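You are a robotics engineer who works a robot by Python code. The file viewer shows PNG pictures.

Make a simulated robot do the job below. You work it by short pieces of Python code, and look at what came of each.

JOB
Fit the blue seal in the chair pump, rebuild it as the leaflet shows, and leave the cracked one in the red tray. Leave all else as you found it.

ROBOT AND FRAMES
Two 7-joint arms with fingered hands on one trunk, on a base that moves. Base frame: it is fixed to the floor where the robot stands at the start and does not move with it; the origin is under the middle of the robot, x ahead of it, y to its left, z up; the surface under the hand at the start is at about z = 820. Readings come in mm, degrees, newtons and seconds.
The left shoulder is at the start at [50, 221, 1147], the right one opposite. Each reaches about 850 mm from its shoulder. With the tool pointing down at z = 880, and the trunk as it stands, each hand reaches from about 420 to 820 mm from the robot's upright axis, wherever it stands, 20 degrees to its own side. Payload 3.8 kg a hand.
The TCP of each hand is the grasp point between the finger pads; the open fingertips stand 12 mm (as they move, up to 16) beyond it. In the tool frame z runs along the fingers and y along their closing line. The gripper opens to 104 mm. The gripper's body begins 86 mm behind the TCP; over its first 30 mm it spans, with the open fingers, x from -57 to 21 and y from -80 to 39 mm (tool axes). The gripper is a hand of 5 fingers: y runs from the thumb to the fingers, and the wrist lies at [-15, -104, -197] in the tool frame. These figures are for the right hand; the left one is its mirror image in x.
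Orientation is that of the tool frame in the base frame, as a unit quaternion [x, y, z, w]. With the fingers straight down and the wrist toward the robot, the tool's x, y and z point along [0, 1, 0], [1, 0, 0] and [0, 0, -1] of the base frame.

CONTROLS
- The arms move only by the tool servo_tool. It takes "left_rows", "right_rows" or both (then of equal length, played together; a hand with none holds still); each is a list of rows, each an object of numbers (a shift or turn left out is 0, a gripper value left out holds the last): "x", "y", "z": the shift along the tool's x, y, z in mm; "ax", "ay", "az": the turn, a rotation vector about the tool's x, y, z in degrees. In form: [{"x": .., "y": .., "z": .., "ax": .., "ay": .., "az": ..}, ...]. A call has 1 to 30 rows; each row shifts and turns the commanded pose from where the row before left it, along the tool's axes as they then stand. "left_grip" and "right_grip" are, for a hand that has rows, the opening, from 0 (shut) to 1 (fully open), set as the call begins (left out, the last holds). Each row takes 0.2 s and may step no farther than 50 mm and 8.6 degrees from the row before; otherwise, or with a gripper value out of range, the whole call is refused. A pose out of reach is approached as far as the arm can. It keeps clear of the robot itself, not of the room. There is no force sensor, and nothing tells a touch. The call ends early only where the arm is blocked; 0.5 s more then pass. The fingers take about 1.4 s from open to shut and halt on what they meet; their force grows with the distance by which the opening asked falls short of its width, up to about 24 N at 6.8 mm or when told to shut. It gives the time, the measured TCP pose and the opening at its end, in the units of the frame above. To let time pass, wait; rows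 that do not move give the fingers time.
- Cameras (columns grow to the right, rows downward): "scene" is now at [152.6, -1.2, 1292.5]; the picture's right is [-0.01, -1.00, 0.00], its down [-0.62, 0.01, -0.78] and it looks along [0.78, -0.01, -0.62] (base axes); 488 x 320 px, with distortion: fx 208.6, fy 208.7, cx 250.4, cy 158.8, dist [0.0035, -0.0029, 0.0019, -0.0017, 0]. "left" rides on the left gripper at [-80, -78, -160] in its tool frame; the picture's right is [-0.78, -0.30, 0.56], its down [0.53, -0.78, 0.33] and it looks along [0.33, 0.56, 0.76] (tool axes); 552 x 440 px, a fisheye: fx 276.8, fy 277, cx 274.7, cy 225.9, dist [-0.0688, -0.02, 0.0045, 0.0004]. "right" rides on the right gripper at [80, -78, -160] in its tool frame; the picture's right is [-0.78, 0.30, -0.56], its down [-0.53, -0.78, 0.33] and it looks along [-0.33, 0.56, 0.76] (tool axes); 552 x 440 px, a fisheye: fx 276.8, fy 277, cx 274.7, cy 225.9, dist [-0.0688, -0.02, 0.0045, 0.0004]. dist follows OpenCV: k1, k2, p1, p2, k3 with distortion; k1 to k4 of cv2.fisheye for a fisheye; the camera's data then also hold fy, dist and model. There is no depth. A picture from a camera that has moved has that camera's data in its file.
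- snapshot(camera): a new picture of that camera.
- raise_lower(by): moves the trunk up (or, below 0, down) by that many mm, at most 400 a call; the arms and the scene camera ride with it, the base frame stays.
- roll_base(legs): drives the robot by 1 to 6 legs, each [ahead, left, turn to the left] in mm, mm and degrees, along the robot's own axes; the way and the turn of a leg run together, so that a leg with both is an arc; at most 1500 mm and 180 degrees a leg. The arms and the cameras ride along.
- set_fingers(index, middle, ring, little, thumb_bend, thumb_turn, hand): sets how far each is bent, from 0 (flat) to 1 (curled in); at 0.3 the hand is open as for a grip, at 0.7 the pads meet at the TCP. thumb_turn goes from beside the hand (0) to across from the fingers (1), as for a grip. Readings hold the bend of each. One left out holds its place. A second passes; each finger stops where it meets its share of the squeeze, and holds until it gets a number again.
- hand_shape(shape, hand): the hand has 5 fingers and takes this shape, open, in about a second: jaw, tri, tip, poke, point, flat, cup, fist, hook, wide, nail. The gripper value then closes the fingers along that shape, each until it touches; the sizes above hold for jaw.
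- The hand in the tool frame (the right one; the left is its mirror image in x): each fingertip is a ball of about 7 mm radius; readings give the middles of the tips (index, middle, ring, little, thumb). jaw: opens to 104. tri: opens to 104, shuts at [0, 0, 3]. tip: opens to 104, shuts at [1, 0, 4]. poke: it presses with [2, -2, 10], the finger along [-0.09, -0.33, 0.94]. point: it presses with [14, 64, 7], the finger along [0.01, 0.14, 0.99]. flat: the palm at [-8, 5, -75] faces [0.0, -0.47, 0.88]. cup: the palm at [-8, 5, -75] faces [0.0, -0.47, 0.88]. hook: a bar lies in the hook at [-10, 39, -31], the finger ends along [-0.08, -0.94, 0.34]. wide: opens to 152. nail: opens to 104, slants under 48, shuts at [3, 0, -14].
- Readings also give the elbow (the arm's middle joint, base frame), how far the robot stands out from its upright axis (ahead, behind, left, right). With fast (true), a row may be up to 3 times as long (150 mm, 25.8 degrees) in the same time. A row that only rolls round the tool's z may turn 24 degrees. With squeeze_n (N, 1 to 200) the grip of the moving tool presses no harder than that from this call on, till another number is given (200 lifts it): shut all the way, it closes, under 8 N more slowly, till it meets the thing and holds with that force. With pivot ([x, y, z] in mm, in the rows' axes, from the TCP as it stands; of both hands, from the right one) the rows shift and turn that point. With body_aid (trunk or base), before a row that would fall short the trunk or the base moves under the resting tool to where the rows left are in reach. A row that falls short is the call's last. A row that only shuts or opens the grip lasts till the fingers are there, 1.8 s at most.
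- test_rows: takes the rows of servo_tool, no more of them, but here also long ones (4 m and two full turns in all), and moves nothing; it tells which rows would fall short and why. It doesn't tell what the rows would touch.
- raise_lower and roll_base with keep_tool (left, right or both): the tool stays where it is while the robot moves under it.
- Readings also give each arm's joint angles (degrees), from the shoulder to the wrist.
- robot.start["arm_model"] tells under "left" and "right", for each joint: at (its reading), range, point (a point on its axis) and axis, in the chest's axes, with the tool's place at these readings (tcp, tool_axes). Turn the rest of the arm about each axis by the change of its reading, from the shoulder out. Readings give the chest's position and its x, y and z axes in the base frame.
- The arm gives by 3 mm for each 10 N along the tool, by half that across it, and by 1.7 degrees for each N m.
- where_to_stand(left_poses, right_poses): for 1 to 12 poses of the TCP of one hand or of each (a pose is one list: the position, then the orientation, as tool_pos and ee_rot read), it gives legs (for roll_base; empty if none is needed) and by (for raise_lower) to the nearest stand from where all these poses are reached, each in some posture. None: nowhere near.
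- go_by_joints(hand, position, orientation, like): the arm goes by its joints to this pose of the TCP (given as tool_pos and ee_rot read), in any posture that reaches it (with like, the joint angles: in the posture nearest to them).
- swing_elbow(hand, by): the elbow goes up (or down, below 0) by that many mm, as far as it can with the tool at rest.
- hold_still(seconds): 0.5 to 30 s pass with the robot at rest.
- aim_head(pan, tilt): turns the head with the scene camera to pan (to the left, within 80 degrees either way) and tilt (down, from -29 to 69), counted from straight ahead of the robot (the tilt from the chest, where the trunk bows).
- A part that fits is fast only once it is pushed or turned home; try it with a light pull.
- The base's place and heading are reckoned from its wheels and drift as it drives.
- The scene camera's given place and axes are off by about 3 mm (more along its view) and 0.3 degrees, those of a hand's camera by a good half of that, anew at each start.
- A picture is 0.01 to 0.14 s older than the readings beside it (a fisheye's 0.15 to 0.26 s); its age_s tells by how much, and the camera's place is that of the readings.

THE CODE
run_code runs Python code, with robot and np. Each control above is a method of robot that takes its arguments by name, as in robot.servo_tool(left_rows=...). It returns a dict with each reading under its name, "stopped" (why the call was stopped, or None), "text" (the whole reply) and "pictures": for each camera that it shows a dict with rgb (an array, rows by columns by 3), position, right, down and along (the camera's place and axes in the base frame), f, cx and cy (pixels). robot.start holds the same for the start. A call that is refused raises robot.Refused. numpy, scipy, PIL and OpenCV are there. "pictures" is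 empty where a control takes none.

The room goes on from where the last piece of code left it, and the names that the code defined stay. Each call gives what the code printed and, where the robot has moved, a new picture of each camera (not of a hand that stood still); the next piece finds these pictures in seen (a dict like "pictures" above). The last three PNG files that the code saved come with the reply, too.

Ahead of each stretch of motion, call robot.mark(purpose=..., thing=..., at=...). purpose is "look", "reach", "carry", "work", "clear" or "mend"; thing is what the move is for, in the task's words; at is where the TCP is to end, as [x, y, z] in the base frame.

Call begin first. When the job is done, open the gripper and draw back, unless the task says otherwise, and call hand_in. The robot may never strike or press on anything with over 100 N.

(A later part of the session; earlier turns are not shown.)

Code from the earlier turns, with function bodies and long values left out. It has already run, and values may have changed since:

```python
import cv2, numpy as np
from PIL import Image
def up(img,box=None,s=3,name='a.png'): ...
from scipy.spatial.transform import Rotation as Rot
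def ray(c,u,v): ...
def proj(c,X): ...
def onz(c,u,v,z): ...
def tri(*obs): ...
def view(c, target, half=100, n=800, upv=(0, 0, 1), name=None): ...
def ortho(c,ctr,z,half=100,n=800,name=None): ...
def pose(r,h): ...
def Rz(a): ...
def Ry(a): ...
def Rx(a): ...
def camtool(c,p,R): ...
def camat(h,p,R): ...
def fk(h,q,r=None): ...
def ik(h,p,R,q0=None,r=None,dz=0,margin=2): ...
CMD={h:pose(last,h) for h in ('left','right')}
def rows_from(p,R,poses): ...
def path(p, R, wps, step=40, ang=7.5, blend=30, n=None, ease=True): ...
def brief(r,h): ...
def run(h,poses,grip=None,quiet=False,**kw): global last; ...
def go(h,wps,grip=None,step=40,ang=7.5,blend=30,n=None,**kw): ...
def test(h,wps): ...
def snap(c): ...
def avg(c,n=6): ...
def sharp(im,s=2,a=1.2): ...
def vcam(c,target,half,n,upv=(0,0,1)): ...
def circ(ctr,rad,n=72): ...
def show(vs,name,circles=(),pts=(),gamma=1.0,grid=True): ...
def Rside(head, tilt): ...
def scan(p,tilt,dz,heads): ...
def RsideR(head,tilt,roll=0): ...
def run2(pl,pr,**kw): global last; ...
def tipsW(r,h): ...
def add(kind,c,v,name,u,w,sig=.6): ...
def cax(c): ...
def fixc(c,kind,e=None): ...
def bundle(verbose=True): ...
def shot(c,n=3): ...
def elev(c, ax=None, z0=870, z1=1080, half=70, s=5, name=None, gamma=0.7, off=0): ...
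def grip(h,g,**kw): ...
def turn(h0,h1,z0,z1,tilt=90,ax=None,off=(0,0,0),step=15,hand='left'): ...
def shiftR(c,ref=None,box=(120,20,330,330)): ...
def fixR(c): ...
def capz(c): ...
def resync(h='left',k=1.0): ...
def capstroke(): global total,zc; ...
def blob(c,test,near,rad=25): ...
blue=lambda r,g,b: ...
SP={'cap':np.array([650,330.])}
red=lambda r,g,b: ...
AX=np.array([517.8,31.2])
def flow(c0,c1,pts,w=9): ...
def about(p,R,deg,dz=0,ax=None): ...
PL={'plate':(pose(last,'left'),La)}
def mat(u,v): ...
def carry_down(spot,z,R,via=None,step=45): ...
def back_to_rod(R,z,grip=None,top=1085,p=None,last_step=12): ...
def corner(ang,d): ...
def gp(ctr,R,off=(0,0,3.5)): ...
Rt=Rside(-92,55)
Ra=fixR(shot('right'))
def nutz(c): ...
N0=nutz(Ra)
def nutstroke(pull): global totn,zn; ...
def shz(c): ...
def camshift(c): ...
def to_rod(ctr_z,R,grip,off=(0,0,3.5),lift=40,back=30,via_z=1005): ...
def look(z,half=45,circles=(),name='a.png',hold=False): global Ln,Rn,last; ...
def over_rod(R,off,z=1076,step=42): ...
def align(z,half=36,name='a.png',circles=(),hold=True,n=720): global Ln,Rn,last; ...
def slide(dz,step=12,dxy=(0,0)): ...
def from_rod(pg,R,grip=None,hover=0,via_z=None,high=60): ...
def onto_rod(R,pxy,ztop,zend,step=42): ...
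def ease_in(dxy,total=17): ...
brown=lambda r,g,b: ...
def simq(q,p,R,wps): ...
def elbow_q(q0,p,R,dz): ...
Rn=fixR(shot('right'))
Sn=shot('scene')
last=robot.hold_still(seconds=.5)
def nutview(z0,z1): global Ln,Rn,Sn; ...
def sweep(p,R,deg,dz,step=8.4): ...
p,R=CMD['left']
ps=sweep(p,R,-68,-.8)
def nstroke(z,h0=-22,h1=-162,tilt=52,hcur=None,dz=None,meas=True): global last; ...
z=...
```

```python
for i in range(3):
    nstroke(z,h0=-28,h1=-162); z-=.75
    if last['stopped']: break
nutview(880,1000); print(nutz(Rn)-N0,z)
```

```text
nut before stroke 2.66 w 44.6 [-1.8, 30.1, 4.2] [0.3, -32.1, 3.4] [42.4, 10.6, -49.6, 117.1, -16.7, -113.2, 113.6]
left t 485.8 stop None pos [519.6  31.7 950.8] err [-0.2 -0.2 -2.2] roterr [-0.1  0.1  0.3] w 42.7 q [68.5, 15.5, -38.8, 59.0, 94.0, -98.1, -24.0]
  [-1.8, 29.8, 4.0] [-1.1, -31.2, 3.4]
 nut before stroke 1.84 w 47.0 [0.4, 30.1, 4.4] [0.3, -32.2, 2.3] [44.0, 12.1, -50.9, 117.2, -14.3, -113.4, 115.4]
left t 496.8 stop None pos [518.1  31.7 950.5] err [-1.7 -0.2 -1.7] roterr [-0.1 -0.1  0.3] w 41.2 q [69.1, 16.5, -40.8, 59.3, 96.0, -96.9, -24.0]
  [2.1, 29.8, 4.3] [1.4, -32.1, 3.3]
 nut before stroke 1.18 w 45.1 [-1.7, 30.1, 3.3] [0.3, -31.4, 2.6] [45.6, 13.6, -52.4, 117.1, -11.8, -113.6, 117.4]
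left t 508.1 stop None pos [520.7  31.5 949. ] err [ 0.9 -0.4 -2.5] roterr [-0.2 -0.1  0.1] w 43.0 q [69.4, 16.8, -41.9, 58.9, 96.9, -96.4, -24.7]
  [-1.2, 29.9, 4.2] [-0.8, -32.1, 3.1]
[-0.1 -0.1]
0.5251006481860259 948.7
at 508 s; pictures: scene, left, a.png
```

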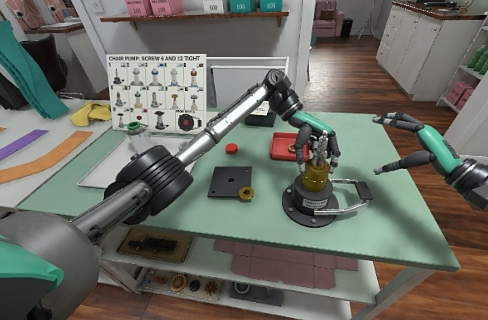

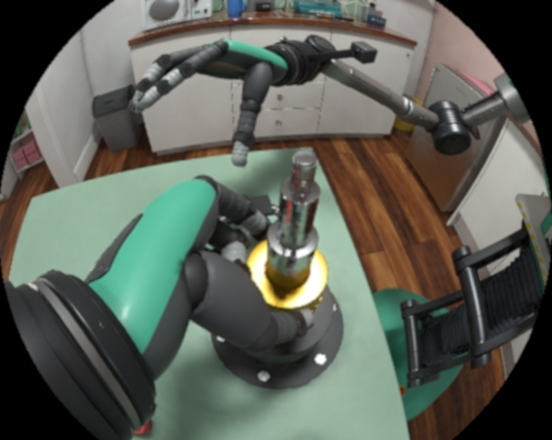

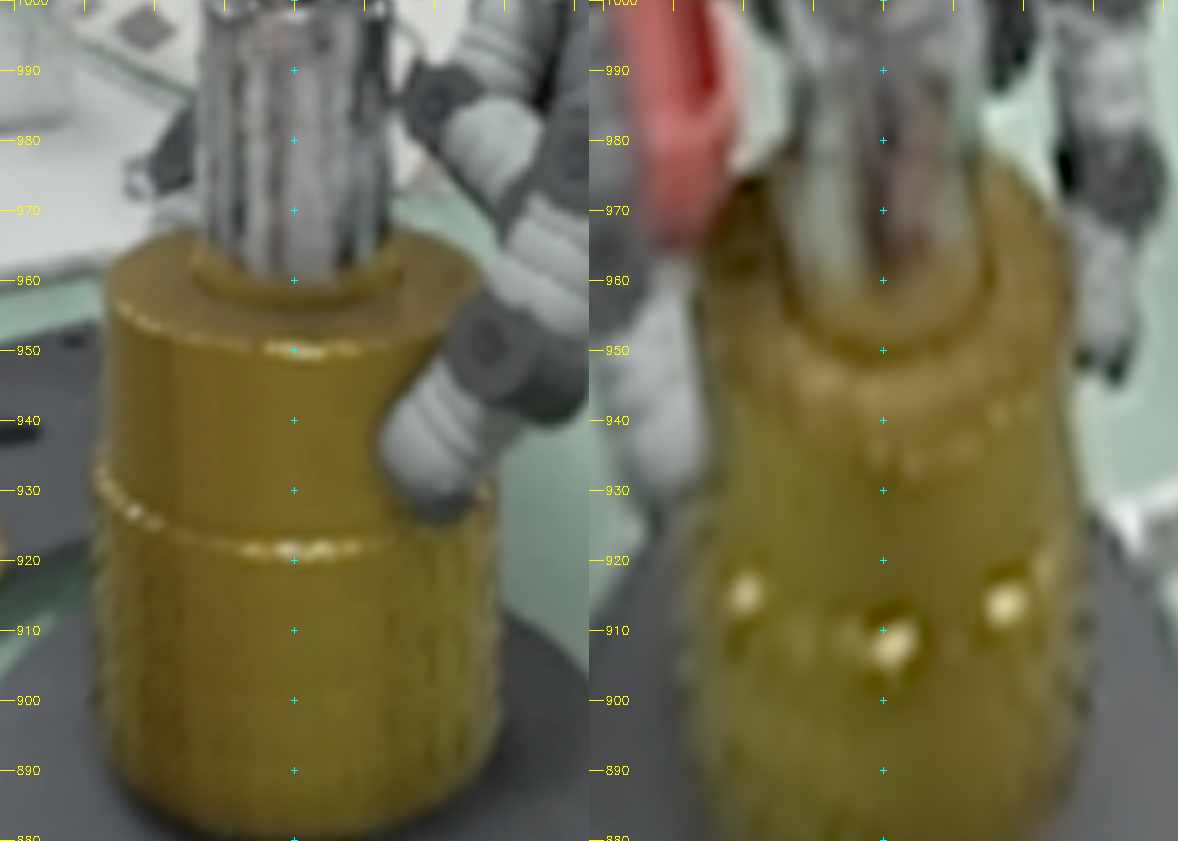

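```python
Sbefore=shot('scene',5)
nstroke(z,h0=-28,h1=-98)
c=fixR(shot('right')); print(nutz(c)-N0)
zc=z-.39
for h0,h1 in ((-98,-128),(-128,-158)):
    run('left',turn(h0,h1,zc,zc-.1,52,off=(0,0,3.5),step=6)); zc-=.1
    t=last['left_fingertips']; print(t[0],t[4], 'nut',nutz(fixR(shot('right')))-N0)
nutview(880,1000); print(nutz(Rn)-N0)
a=Sbefore['rgb'][165:235,275:385]; b=Sn['rgb'][165:235,275:385]
Image.fromarray(np.hstack([a,b]).astype(np.uint8)).resize((1320,420),Image.BICUBIC).save('b.png')
```

```text
nut before stroke 0.45 w 44.0 [0.8, 30.8, 3.8] [-0.1, -31.7, 3.2] [47.0, 14.2, -53.5, 116.8, -10.4, -114.0, 118.7]
left t 518.3 stop None pos [517.8  34.  948.3] err [-0.3  0.7 -2.8] roterr [ 0.2 -0.3  0.5] w 41.7 q [47.0, 41.2, -40.0, 113.9, 56.5, -61.3, 55.6]
  [0.9, 30.5, 4.4] [-2.9, -32.1, 3.3]
0.027549005318633135
left t 519.9 stop None pos [519.6  29.8 947.9] err [ 0.5 -3.1 -3.1] roterr [-0.1 -0.1  0.8] w 41.7 q [55.2, 34.3, -40.1, 93.3, 86.6, -69.9, 12.9]
[0.9, 30.5, 4.4] [-2.8, -32.3, 2.8] nut 0.032977448178598934
left t 521.6 stop None pos [515.1  28.5 949.2] err [-4.7 -3.5 -1.7] roterr [-0.7 -0.   0.8] w 39.7 q [66.9, 20.5, -42.9, 65.6, 98.4, -91.3, -19.5]
[-0.8, 27.4, 3.9] [-8.2, -30.4, 3.5] nut 0.03147692080233355
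[ 0.2 -0.3]
0.030891932340068706
at 522 s; pictures: scene, left, a.png, b.png
```

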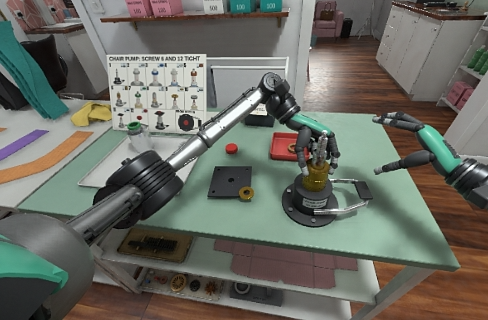

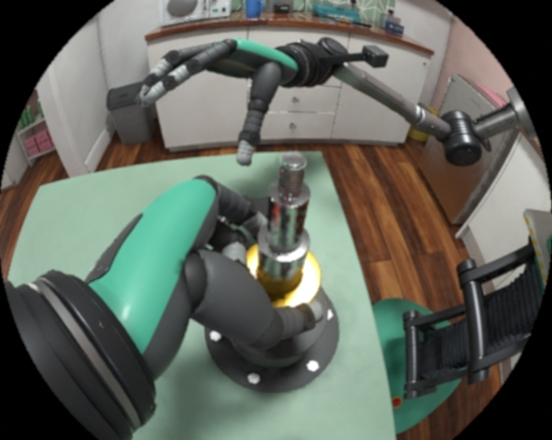

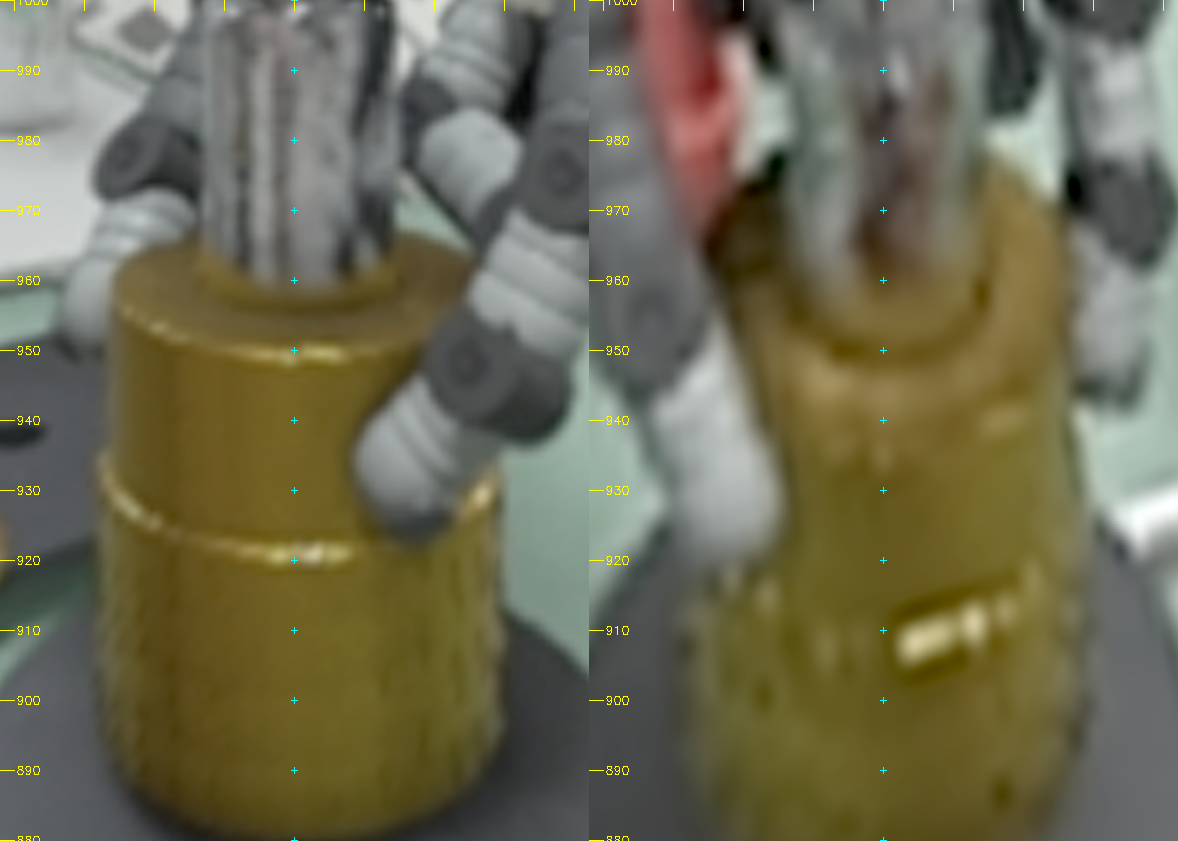

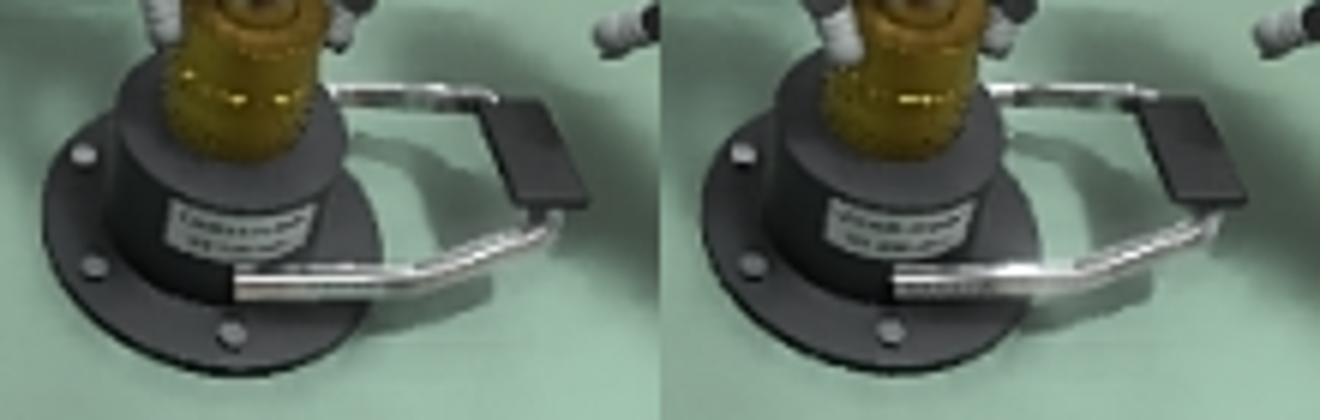

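```python
pics=[k for k,v in list(globals().items()) if isinstance(v,dict) and 'rgb' in v]
for k in pics:
    v=globals()[k]
    try:
        if np.linalg.norm(np.array(v['position'])-[446.7,-189.4,1043.7])<6: print(k, round(nutz(v)-N0,3))
    except Exception as e: pass
print(list(SP.keys()) if isinstance(SP,dict) else type(SP)); print(list(PL.keys()))
```

```text
c 0.028
R2 0.484
R2f 0.484
Rraw 0.484
c1 0.936
c2 0.484
c3 6.36
c4 4.476
c5 0.484
c6 0.484
Rn 0.031
Ra 0.0
Rm 4.31
['cap', 'plate', 'bearing', 'yellow', 'sleeve', 'wiper', 'nut', 'bush', 'white', 'blue']
['plate', 'plate_rel', 'bearing', 'yellow', 'sleeve', 'wiper', 'nut', 'bush', 'white']
at 522 s; pictures: none, as the robot has not moved
```

```python
Rn=fixR(shot('right',8))
A_=elev(Ra,z0=905,z1=1005,half=34,s=8); B_=elev(Rn,z0=905,z1=1005,half=34,s=8)
Image.fromarray(np.hstack([A_,B_])).save('a.png')
def prof(c,z0,z1,x0,x1):
    im=elev(c,z0=z0,z1=z1,half=30,s=10,gamma=1).astype(float); return im[:,int(300+x0*10):int(300+x1*10)]
def shiftz(c0,c1,z0,z1,x0,x1,f):
    a=f(prof(c0,z0,z1,x0,x1)).mean(1); b=f(prof(c1,z0,z1,x0,x1)).mean(1)
    a=np.gradient(cv2.GaussianBlur(a.reshape(-1,1),(0,0),2).ravel()); b=np.gradient(cv2.GaussianBlur(b.reshape(-1,1),(0,0),2).ravel())
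    ks=np.arange(-15,16); sc=np.array([np.dot(a[18:-18],b[18+k:len(b)-18+k]) for k in ks]); i=np.argmax(sc[1:-1])+1
    return -(ks[i]+.5*(sc[i-1]-sc[i+1])/(sc[i-1]-2*sc[i]+sc[i+1]))/10
lum=lambda im:im.sum(2); yel=lambda im:(im[...,0]-im[...,2])/(im.sum(2)+1)
print('top edge',shiftz(Ra,Rn,944,956,-10,4,lum),'mid',shiftz(Ra,Rn,915,928,-10,4,lum),'bottom',shiftz(Ra,Rn,872,888,-10,10,yel),'shoulder',shiftz(Ra,Rn,992,1004,-9,9,lum))
print(camshift(Ra),camshift(Rn))
```

```text
top edge 0.029250286933309944 mid 0.2011392685907397 bottom 0.2641012447534248 shoulder 0.1386968664394103
[0.1 0. ] [ 0.2 -0.3]
at 522 s; pictures: a.png
```

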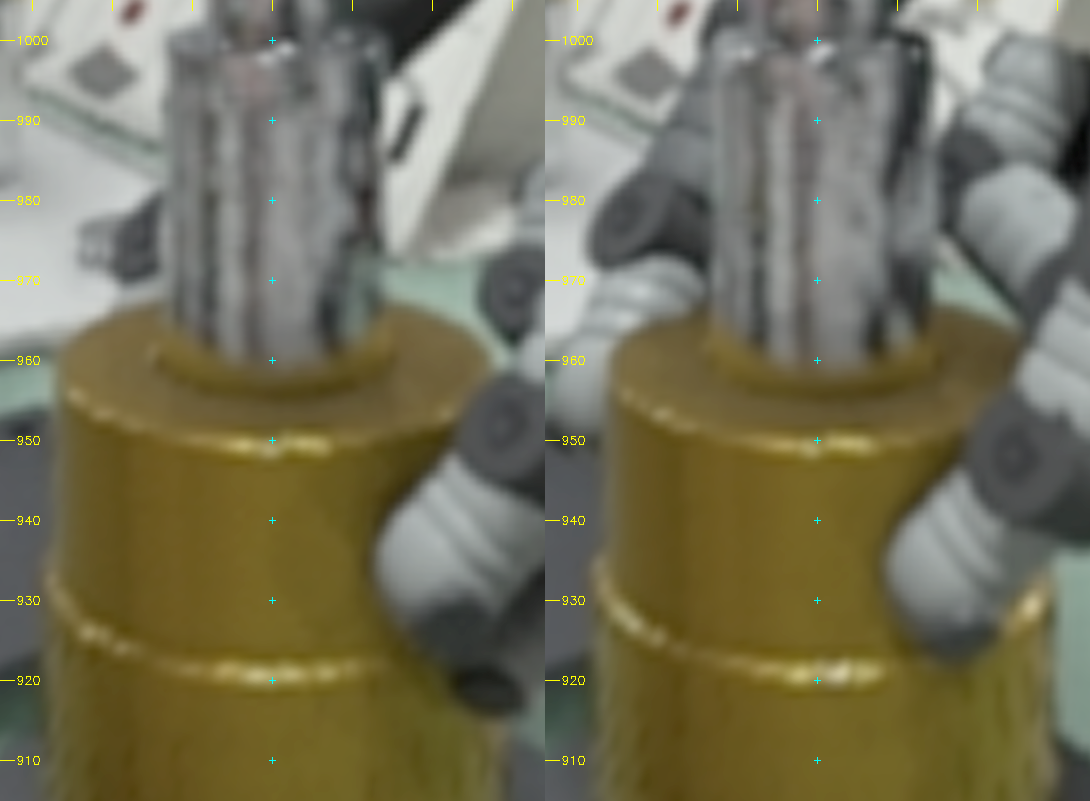

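```python
def spiral(h0,h1,z0,z1,t0,t1,r0,r1,step=8.0):
    n=int(np.ceil(abs(h1-h0)/step))+1; w=np.ones(n); w[0]=w[-1]=.5; ts=np.cumsum(w)/w.sum(); out=[]
    for t in ts:
        h=h0+(h1-h0)*t; R=Rside(h,t0+(t1-t0)*t); r=r0+(r1-r0)*t
        out.append((np.array([*AX,z0+(z1-z0)*t])-R.apply([0,0,3.5])-r*np.array([np.cos(np.radians(h)),np.sin(np.radians(h)),0]),R))
    return out
ps=spiral(-158,-65,948.1,960,52,45,0,52)
robot.mark(purpose="reach",thing="brass nut",at=[float(v) for v in gp([*AX,946],Rside(-65,45))])
run('left',[CMD['left']],grip=.8,quiet=True)
run('left',ps)
last=robot.hand_shape(shape='tri',hand='left')
R=Rside(-65,45); go('left',[(gp([*AX,946],R),R)],grip=.8,step=16)
grip('left',0,squeeze_n=200)
look(940,half=60)
```

```text
left t 526.3 stop None pos [493.3  80.9 962.2] err [-1.5  0.3 -0.3] roterr [0.1 0.1 0.5] w 81.4 q [33.3, 47.1, -35.3, 134.6, 23.3, -71.2, 99.8]
left t 528.7 stop None pos [515.8  32.8 947.6] err [-1.  -0.6 -0.9] roterr [ 0.3 -0.1  0.5] w 87.3 q [38.8, 36.9, -43.0, 126.9, 16.6, -73.3, 99.9]
left t 530.8 stop None pos [514.8  32.4 945.9] err [-2.  -1.  -2.6] roterr [ 0.2 -0.1  0.2] w 55.5 q [38.6, 36.9, -43.1, 127.1, 16.4, -73.2, 99.9]
 tips [[-7.7, 35.6, 6.4], [9.1, 33.0, 4.6], [24.8, -7.2, -60.5], [35.5, -6.9, -67.1], [0.0, -28.5, 3.1]] [0.46, 0.5, 0.99, 1.0, 0.56, 1.0]
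 tipsW [[551.3, 38.5, 946.9], [543.3, 49.4, 936.3], [489.9, 18.3, 943.6]]
camshift [ 0.4 -0.1]
at 531 s; pictures: scene, left, a.png
```

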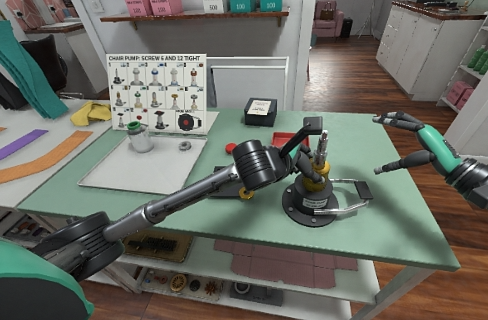

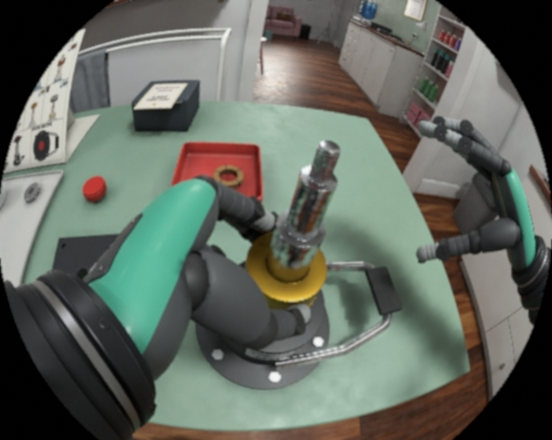

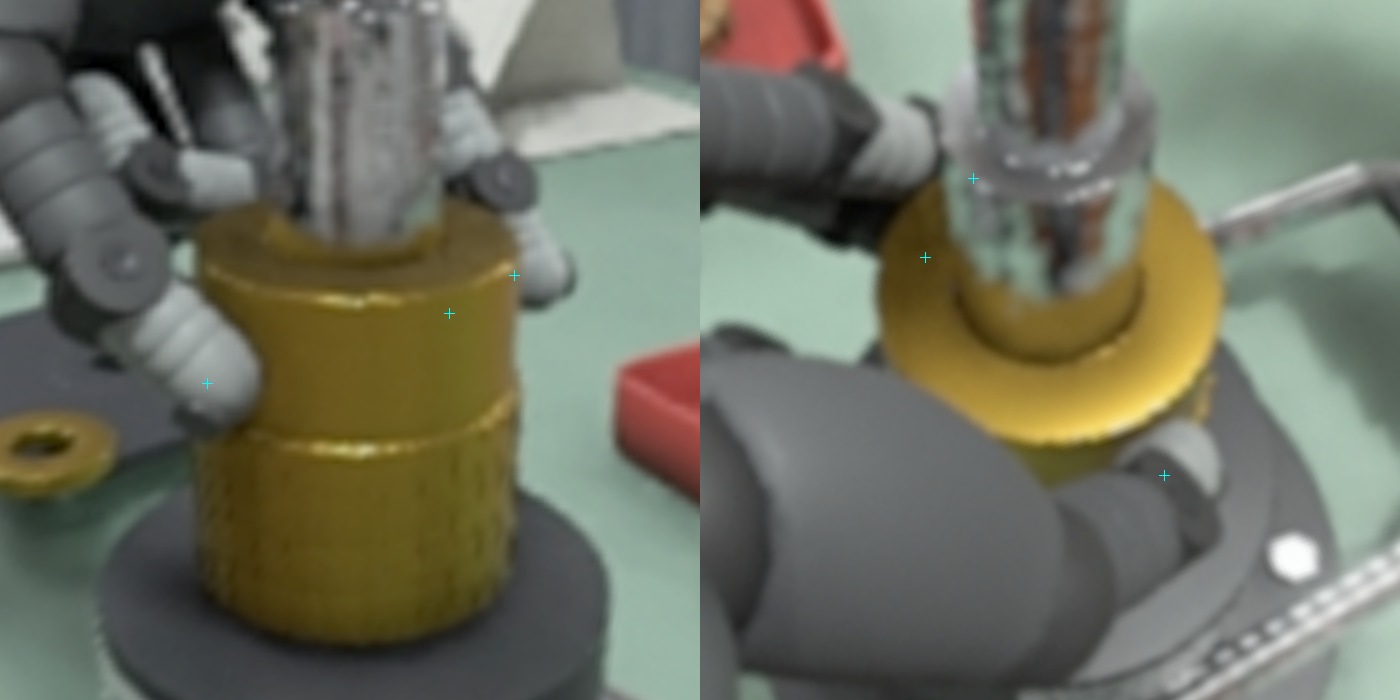

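```python
K0=fixR(shot('right',10)); KS0=shot('scene',10)
robot.mark(purpose="work",thing="brass nut",at=[float(v) for v in gp([*AX,946],Rside(-97,45))])
run('left',turn(-65,-97,946,945.9,45,off=(0,0,3.5),step=5)); print(last['left_fingertips'])
K1=fixR(shot('right',10)); KS1=shot('scene',10)
def unwrap(c,r,z0,z1,a0=-170,a1=-45,s=8):
    A=np.radians(np.arange(a0,a1,.25)); Z=np.arange(z1,z0,-1/s); aa,zz=np.meshgrid(A,Z)
    P=np.stack([AX[0]+r*np.cos(aa),AX[1]+r*np.sin(aa),zz],-1).reshape(-1,3); u=proj(c,P).reshape(*aa.shape,2).astype(np.float32)
    return cv2.remap(c['rgb'].astype(np.float32),u[...,0],u[...,1],cv2.INTER_CUBIC)
U=[unwrap(c,28.5,897,935) for c in (Rn,K0,K1)]
def hp(u):
    g=u.sum(2); g=g-cv2.GaussianBlur(g,(0,0),sigmaX=14,sigmaY=1); return np.clip(128+g*8,0,255)
Image.fromarray(np.hstack([np.vstack([np.clip(u*1.5,0,255) for u in U]),np.vstack([np.dstack([hp(u)]*3) for u in U])]).astype(np.uint8)).save('a.png')
print([round(nutz(c)-N0,2) for c in (K0,K1)],camshift(K0),camshift(K1))
```

```text
left t 532.9 stop None pos [516.6  33.8 947.6] err [-1.5  0.1 -0.8] roterr [0.  0.1 0.9] w 53.2 q [45.3, 45.4, -41.4, 114.2, 60.9, -52.1, 58.2]
[[-7.7, 35.6, 6.4], [8.4, 32.6, 2.6], [25.0, -4.7, -65.4], [36.6, -5.4, -70.4], [-3.3, -30.0, 3.2]]
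[np.float64(-0.15), np.float64(-0.07)] [ 0.4 -0.1] [ 0.1 -0.1]
at 533 s; pictures: scene, left, a.png
```

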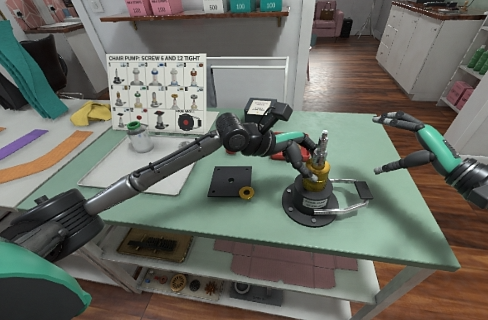

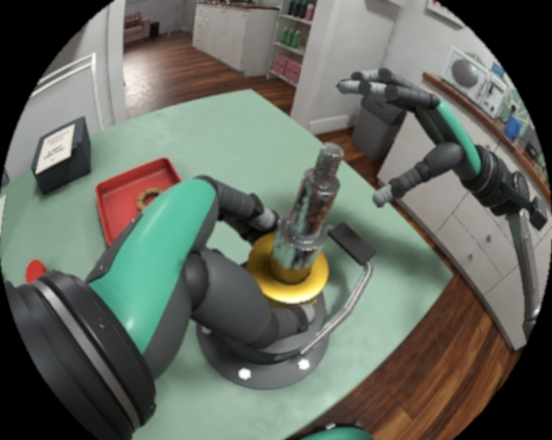

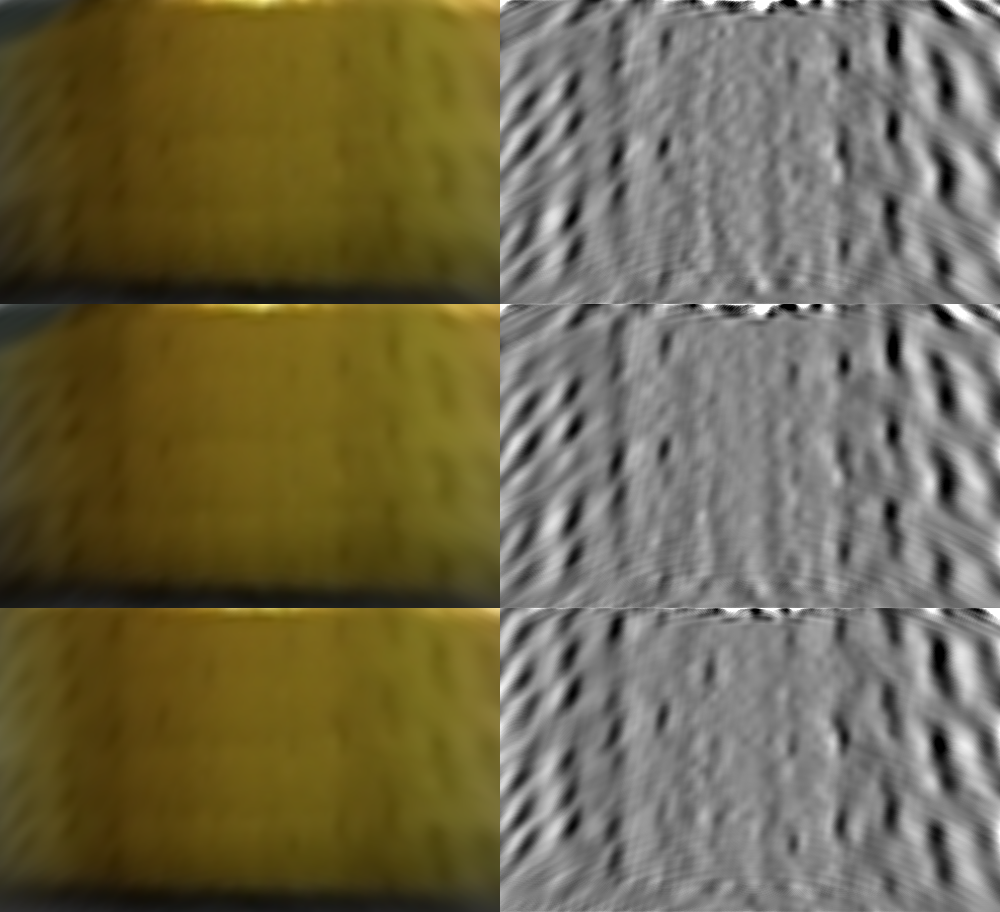

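```python
def desc(v):
    if isinstance(v,dict): return {k:desc(x) for k,x in v.items()} if 'rgb' not in v else 'pic'
    if isinstance(v,(tuple,list)): return [desc(x) for x in v]
    if isinstance(v,Rot): 
        f=v.apply([0,0,1.]); return f"R(head {np.degrees(np.arctan2(f[1],f[0])):.1f}, tilt {np.degrees(np.arcsin(-f[2])):.1f})"
    if isinstance(v,np.ndarray): return v.round(1).tolist() if v.size<20 else 'arr'
    return v
for k in PL: print(k,desc(PL[k]))
print(desc(SP))
```

```text
plate [[[505.8, 257.1, 831.1], 'R(head 20.5, tilt 88.8)'], 'pic']
plate_rel [[[507.5, 258.0, 829.2], 'R(head 27.6, tilt 89.0)'], 'pic']
code134:5: RuntimeWarning: invalid value encountered in arcsin
  f=v.apply([0,0,1.]); return f"R(head {np.degrees(np.arctan2(f[1],f[0])):.1f}, tilt {np.degrees(np.arcsin(-f[2])):.1f})"
bearing [[[613.8, 507.4, 837.5], 'R(head -70.0, tilt nan)'], 'pic']
yellow [[[480.2, 200.5, 842.5], 'R(head -125.0, tilt nan)'], 'pic']
sleeve [[[557.6, 650.2, 888.3], 'R(head -35.0, tilt 45.0)'], 'pic']
wiper [[[558.5, 650.8, 929.0], 'R(head -42.0, tilt 55.0)'], 'pic']
nut [[[453.4, 656.3, 871.0], 'R(head -40.0, tilt 45.0)'], 'pic']
bush [[[503.8, 554.9, 838.3], 'R(head -45.0, tilt 55.0)'], 'pic']
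white [[[650.6, 330.4, 854.6], 'R(head -65.0, tilt 55.0)'], 'pic']
{'cap': [650.0, 329.3], 'plate': [509.8, 262.3], 'bearing': [613.8, 507.4], 'yellow': [478.5, 198.7], 'sleeve': [561.0, 648.6], 'wiper': [561.0, 648.6], 'nut': [451.3, 650.2], 'bush': [502.4, 548.0], 'white': [430.9, 571.8], 'blue': [464.6, 470.0]}
at 533 s; pictures: none, as the robot has not moved
```

```python
pW,RW=PL['wiper'][0]
print(simq(np.array(last['left_joint angles']),*CMD['left'],[(CMD['left'][0]+[8,62,28],CMD['left'][1]),(pW+[-10,-30,70],RW),(pW+[0,0,36],RW)]))
robot.mark(purpose="clear",thing="brass nut",at=[525,95,976])
run('left',[CMD['left']],grip=.8,quiet=True)
robot.mark(purpose="reach",thing="green ring",at=[float(v) for v in pW])
from_rod(pW,RW,hover=34,via_z=1030,high=80)
last=robot.hand_shape(shape='tip',hand='left')
Lw=shot('left',4)
c0=[561.5,647.5]
show([vcam(Lw,[*c0,925],55,700),vcam(shot('scene',4),[*c0,925],55,700)],'a.png',circles=[([*c0,929],21),([*c0,929],14.5)],pts=[pW+RW.apply([0,0,3.5])],gamma=.8)
```

```text
[ 37.  80. -23.  64.  91. -44.  33.]
left t 538.7 stop None pos [556.3 652.8 962.3] err [-2.2  2.  -0.7] roterr [-0.1 -0.1  0.3] w 81.7 q [36.7, 81.9, -24.8, 64.6, 93.7, -42.7, 33.4]
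at 540 s; pictures: scene, left, a.png
```

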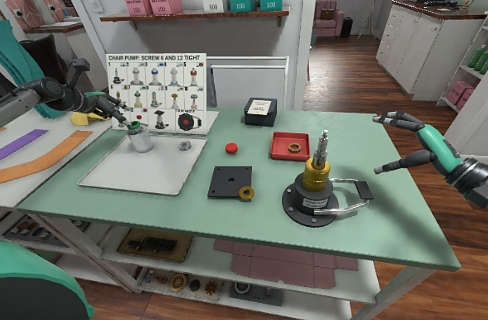

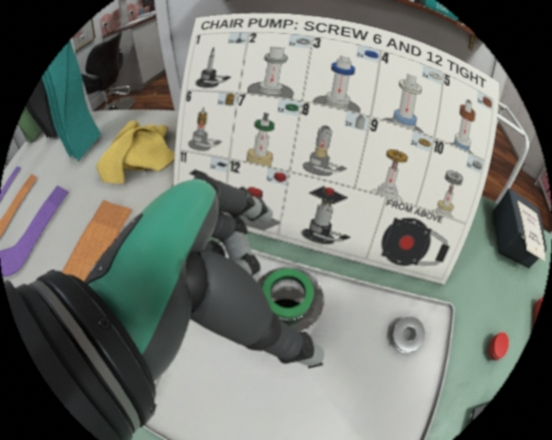

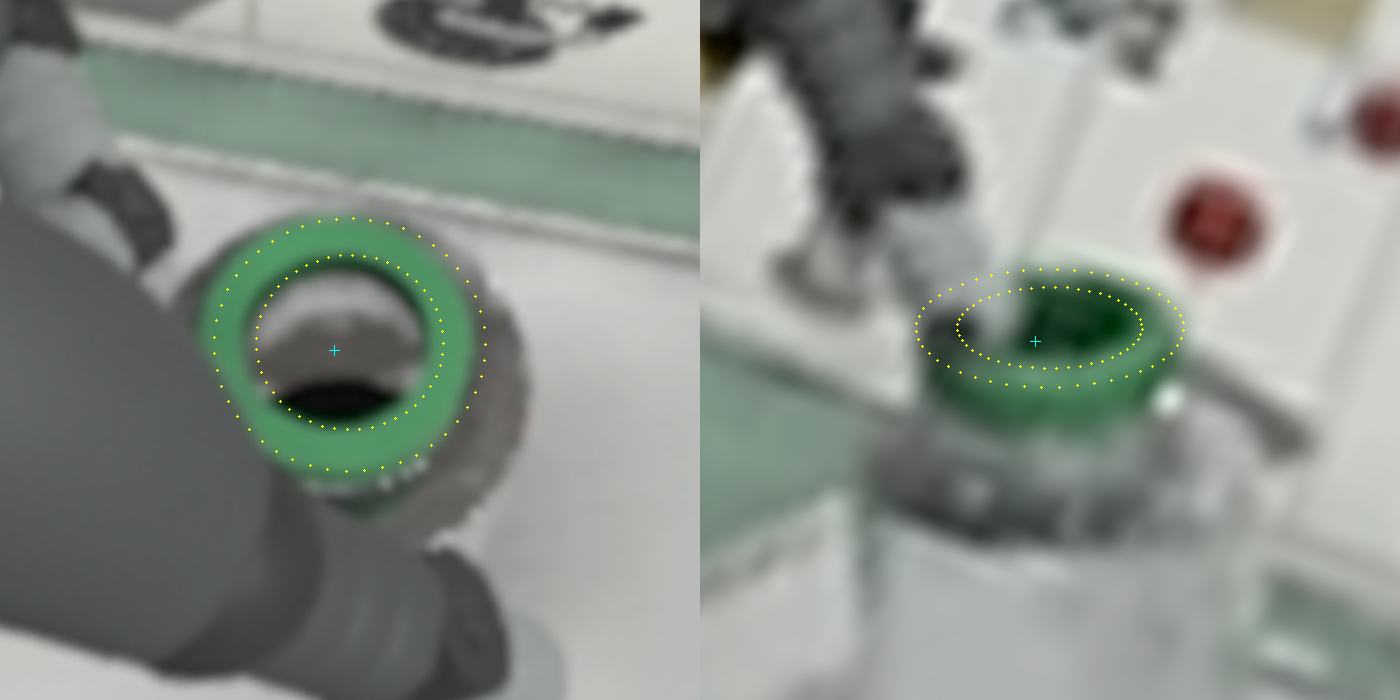

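```python
Lw=shot('left',12)
im=Image.fromarray(Lw['rgb']).crop((165,5,510,290)).resize((1552,1282),Image.LANCZOS); im.save('a.png')
```

```text
at 540 s; pictures: a.png
```

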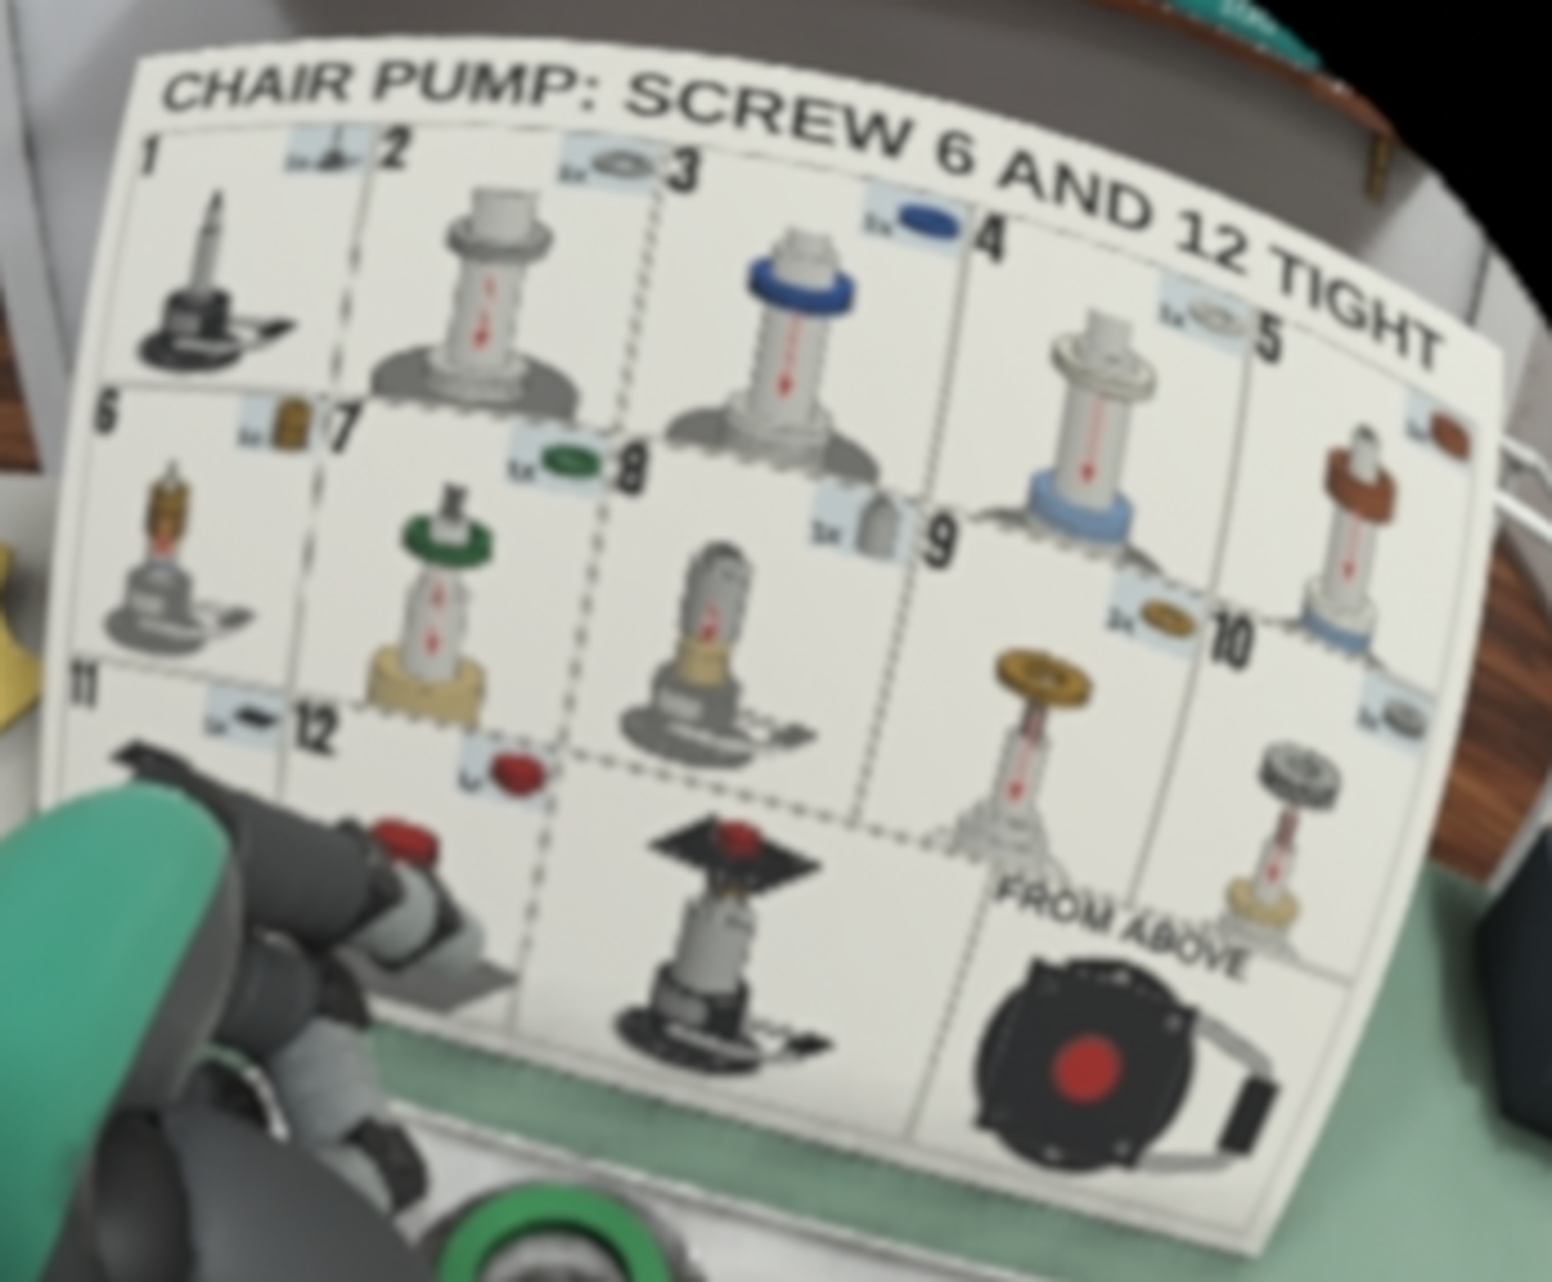

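```python
robot.mark(purpose="reach",thing="green ring",at=[float(v) for v in pW])
pW2=pW+[.5,-.5,-.3]
go('left',[(pW2,RW)],grip=.62,step=11)
grip('left',0,squeeze_n=13)
Lw=shot('left',4)
show([vcam(Lw,[*c0,925],55,700),vcam(shot('scene',4),[*c0,925],55,700)],'a.png',pts=list(tipsW(last,'left')[[0,4]]),gamma=.8)
```

```text
left t 541.0 stop None pos [555.9 651.9 927.8] err [-3.1  1.6 -0.9] roterr [0.1 0.  0.5] w 64.3 q [33.5, 80.0, -25.4, 63.4, 95.0, -38.7, 31.6]
left t 542.7 stop None pos [556.5 651.3 926.8] err [-2.5  1.  -1.9] roterr [0.1 0.  0.5] w 34.4 q [33.6, 80.1, -25.4, 63.4, 95.0, -38.7, 31.7]
 tips [[0.8, 24.2, 4.2], [9.0, -4.0, -49.9], [25.0, -6.9, -56.2], [35.6, -7.5, -64.6], [0.0, -26.0, 3.3]] [0.57, 0.95, 0.96, 0.98, 0.56, 1.0]
 tipsW [[573.8, 668.3, 922.9], [526.9, 672.1, 962.5], [540.7, 630.6, 924.1]]
at 543 s; pictures: scene, left, a.png
```

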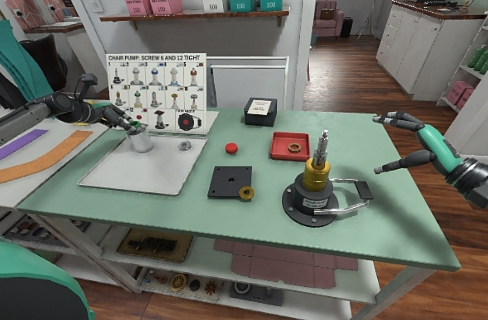

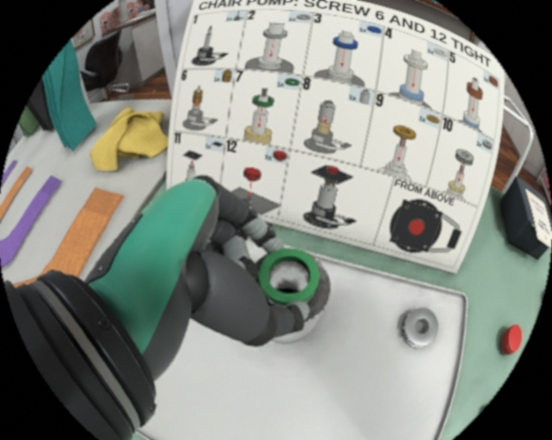

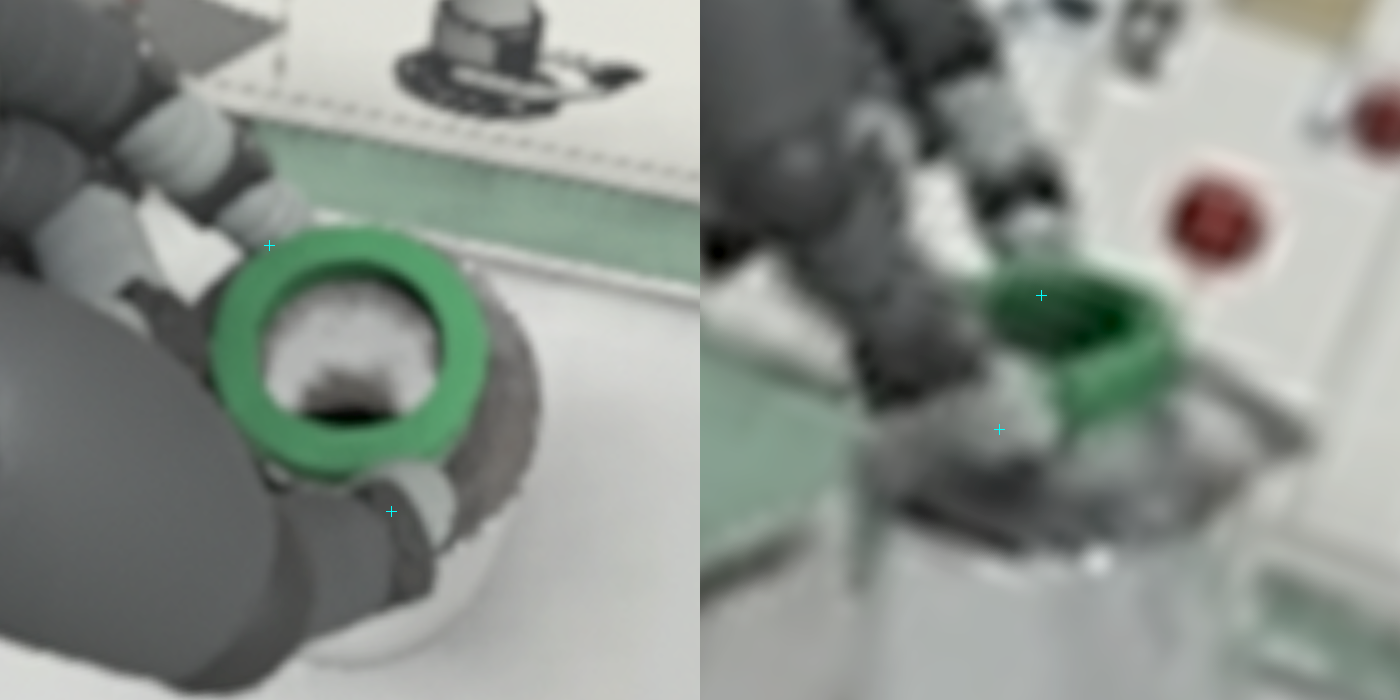

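```python
robot.mark(purpose="carry",thing="green ring",at=[519.2,34.4,968])
p,R=CMD['left']; run('left',[(p+[0,0,d],R) for d in (3,9,18,28)]); print(last['left_fingertips'])
Lw=shot('left',4)
show([vcam(Lw,[*c0,945],65,700),vcam(shot('scene',4),[*c0,915],75,700)],'a.png',pts=list(tipsW(last,'left')[[0,4]]),gamma=.8)
p,R=CMD['left']
print(simq(np.array(last['left_joint angles']),p,R,[(p+[0,0,60],R),([525,140,1090],Rt),([519.2,34.4,1085],Rt),([519.2,34.4,1012],Rt)]))
```

```text
left t 544.1 stop None pos [556.9 651.5 954.2] err [-2.1  1.2 -2.5] roterr [0.  0.1 0.4] w 33.1 q [35.7, 81.4, -24.5, 64.5, 93.6, -41.9, 33.3]
[[0.8, 24.2, 4.2], [9.0, -2.4, -58.5], [24.8, -6.0, -64.9], [36.8, -5.3, -70.7], [0.0, -26.0, 3.3]]
[ 62.  44. -46. 117.  57. -69.  69.]
at 544 s; pictures: scene, left, a.png
```

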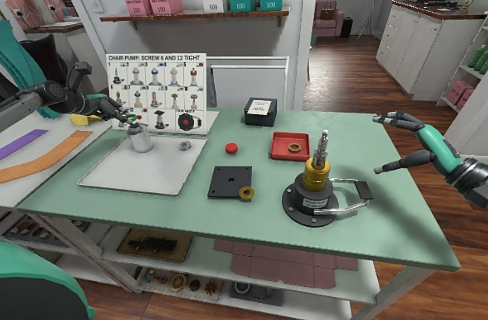

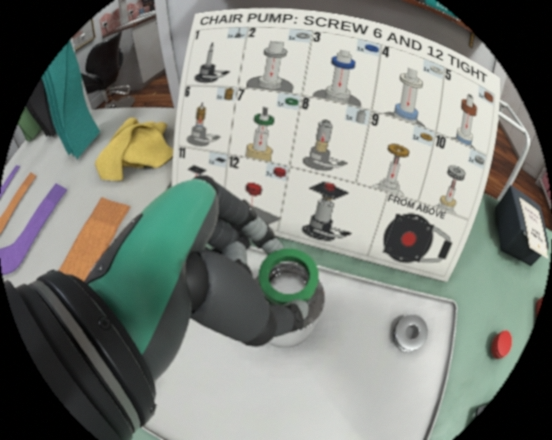

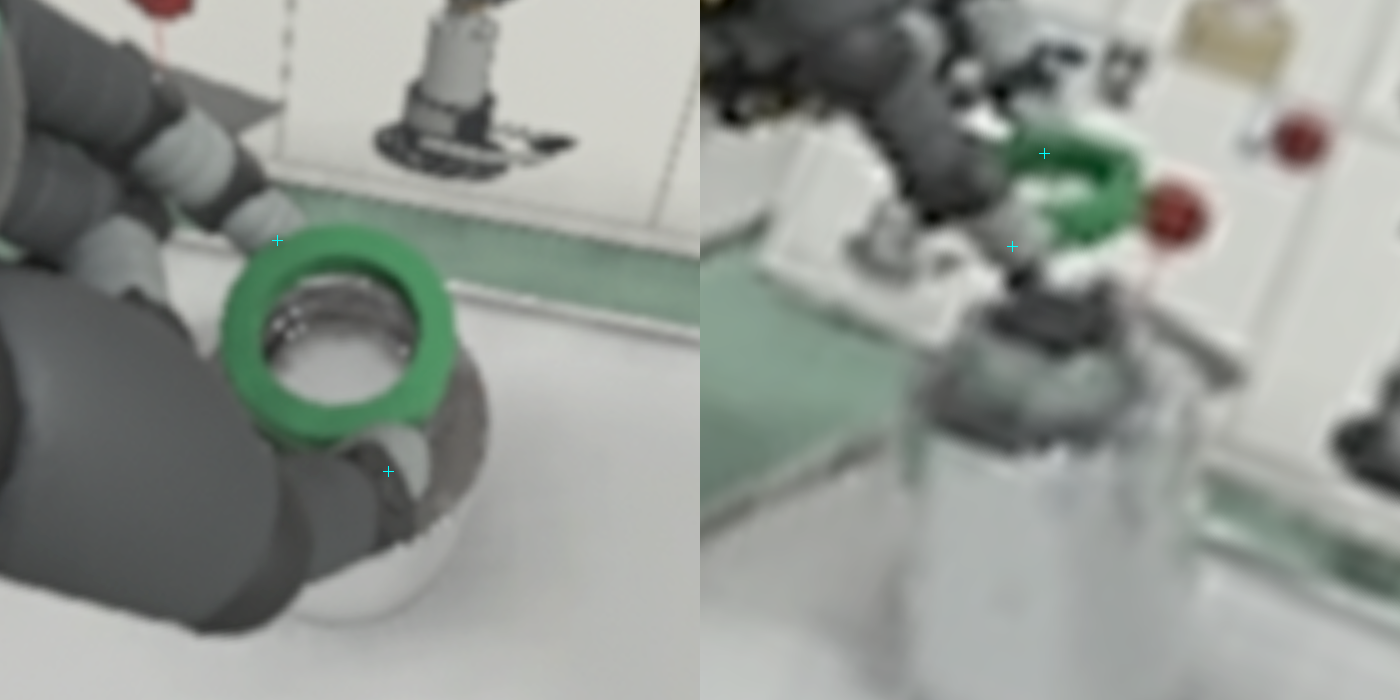

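```python
onto_rod(Rt,(519.2,34.4),1080,1012)
vs=align(1009)
```

```text
left t 549.6 stop None pos [ 518.5   35.8 1008.8] err [-0.7  1.4 -3.2] roterr [0.  0.2 0.2] w 32.2 q [59.1, 42.4, -43.7, 117.1, 55.7, -70.3, 67.7]
[[0.5, 22.5, 4.2], [8.9, -2.1, -58.8], [25.6, -5.1, -66.1], [38.5, -5.3, -69.7], [0.7, -25.9, 3.3]]
left t 550.1 stop None pos [ 518.6   35.8 1009.1] err [-0.6  1.4 -2.9] roterr [0.  0.2 0.2] w 31.6 q [59.1, 42.4, -43.7, 117.1, 55.7, -70.3, 67.7]
camshift [-0.1 -0.1]
at 550 s; pictures: scene, left, a.png
```

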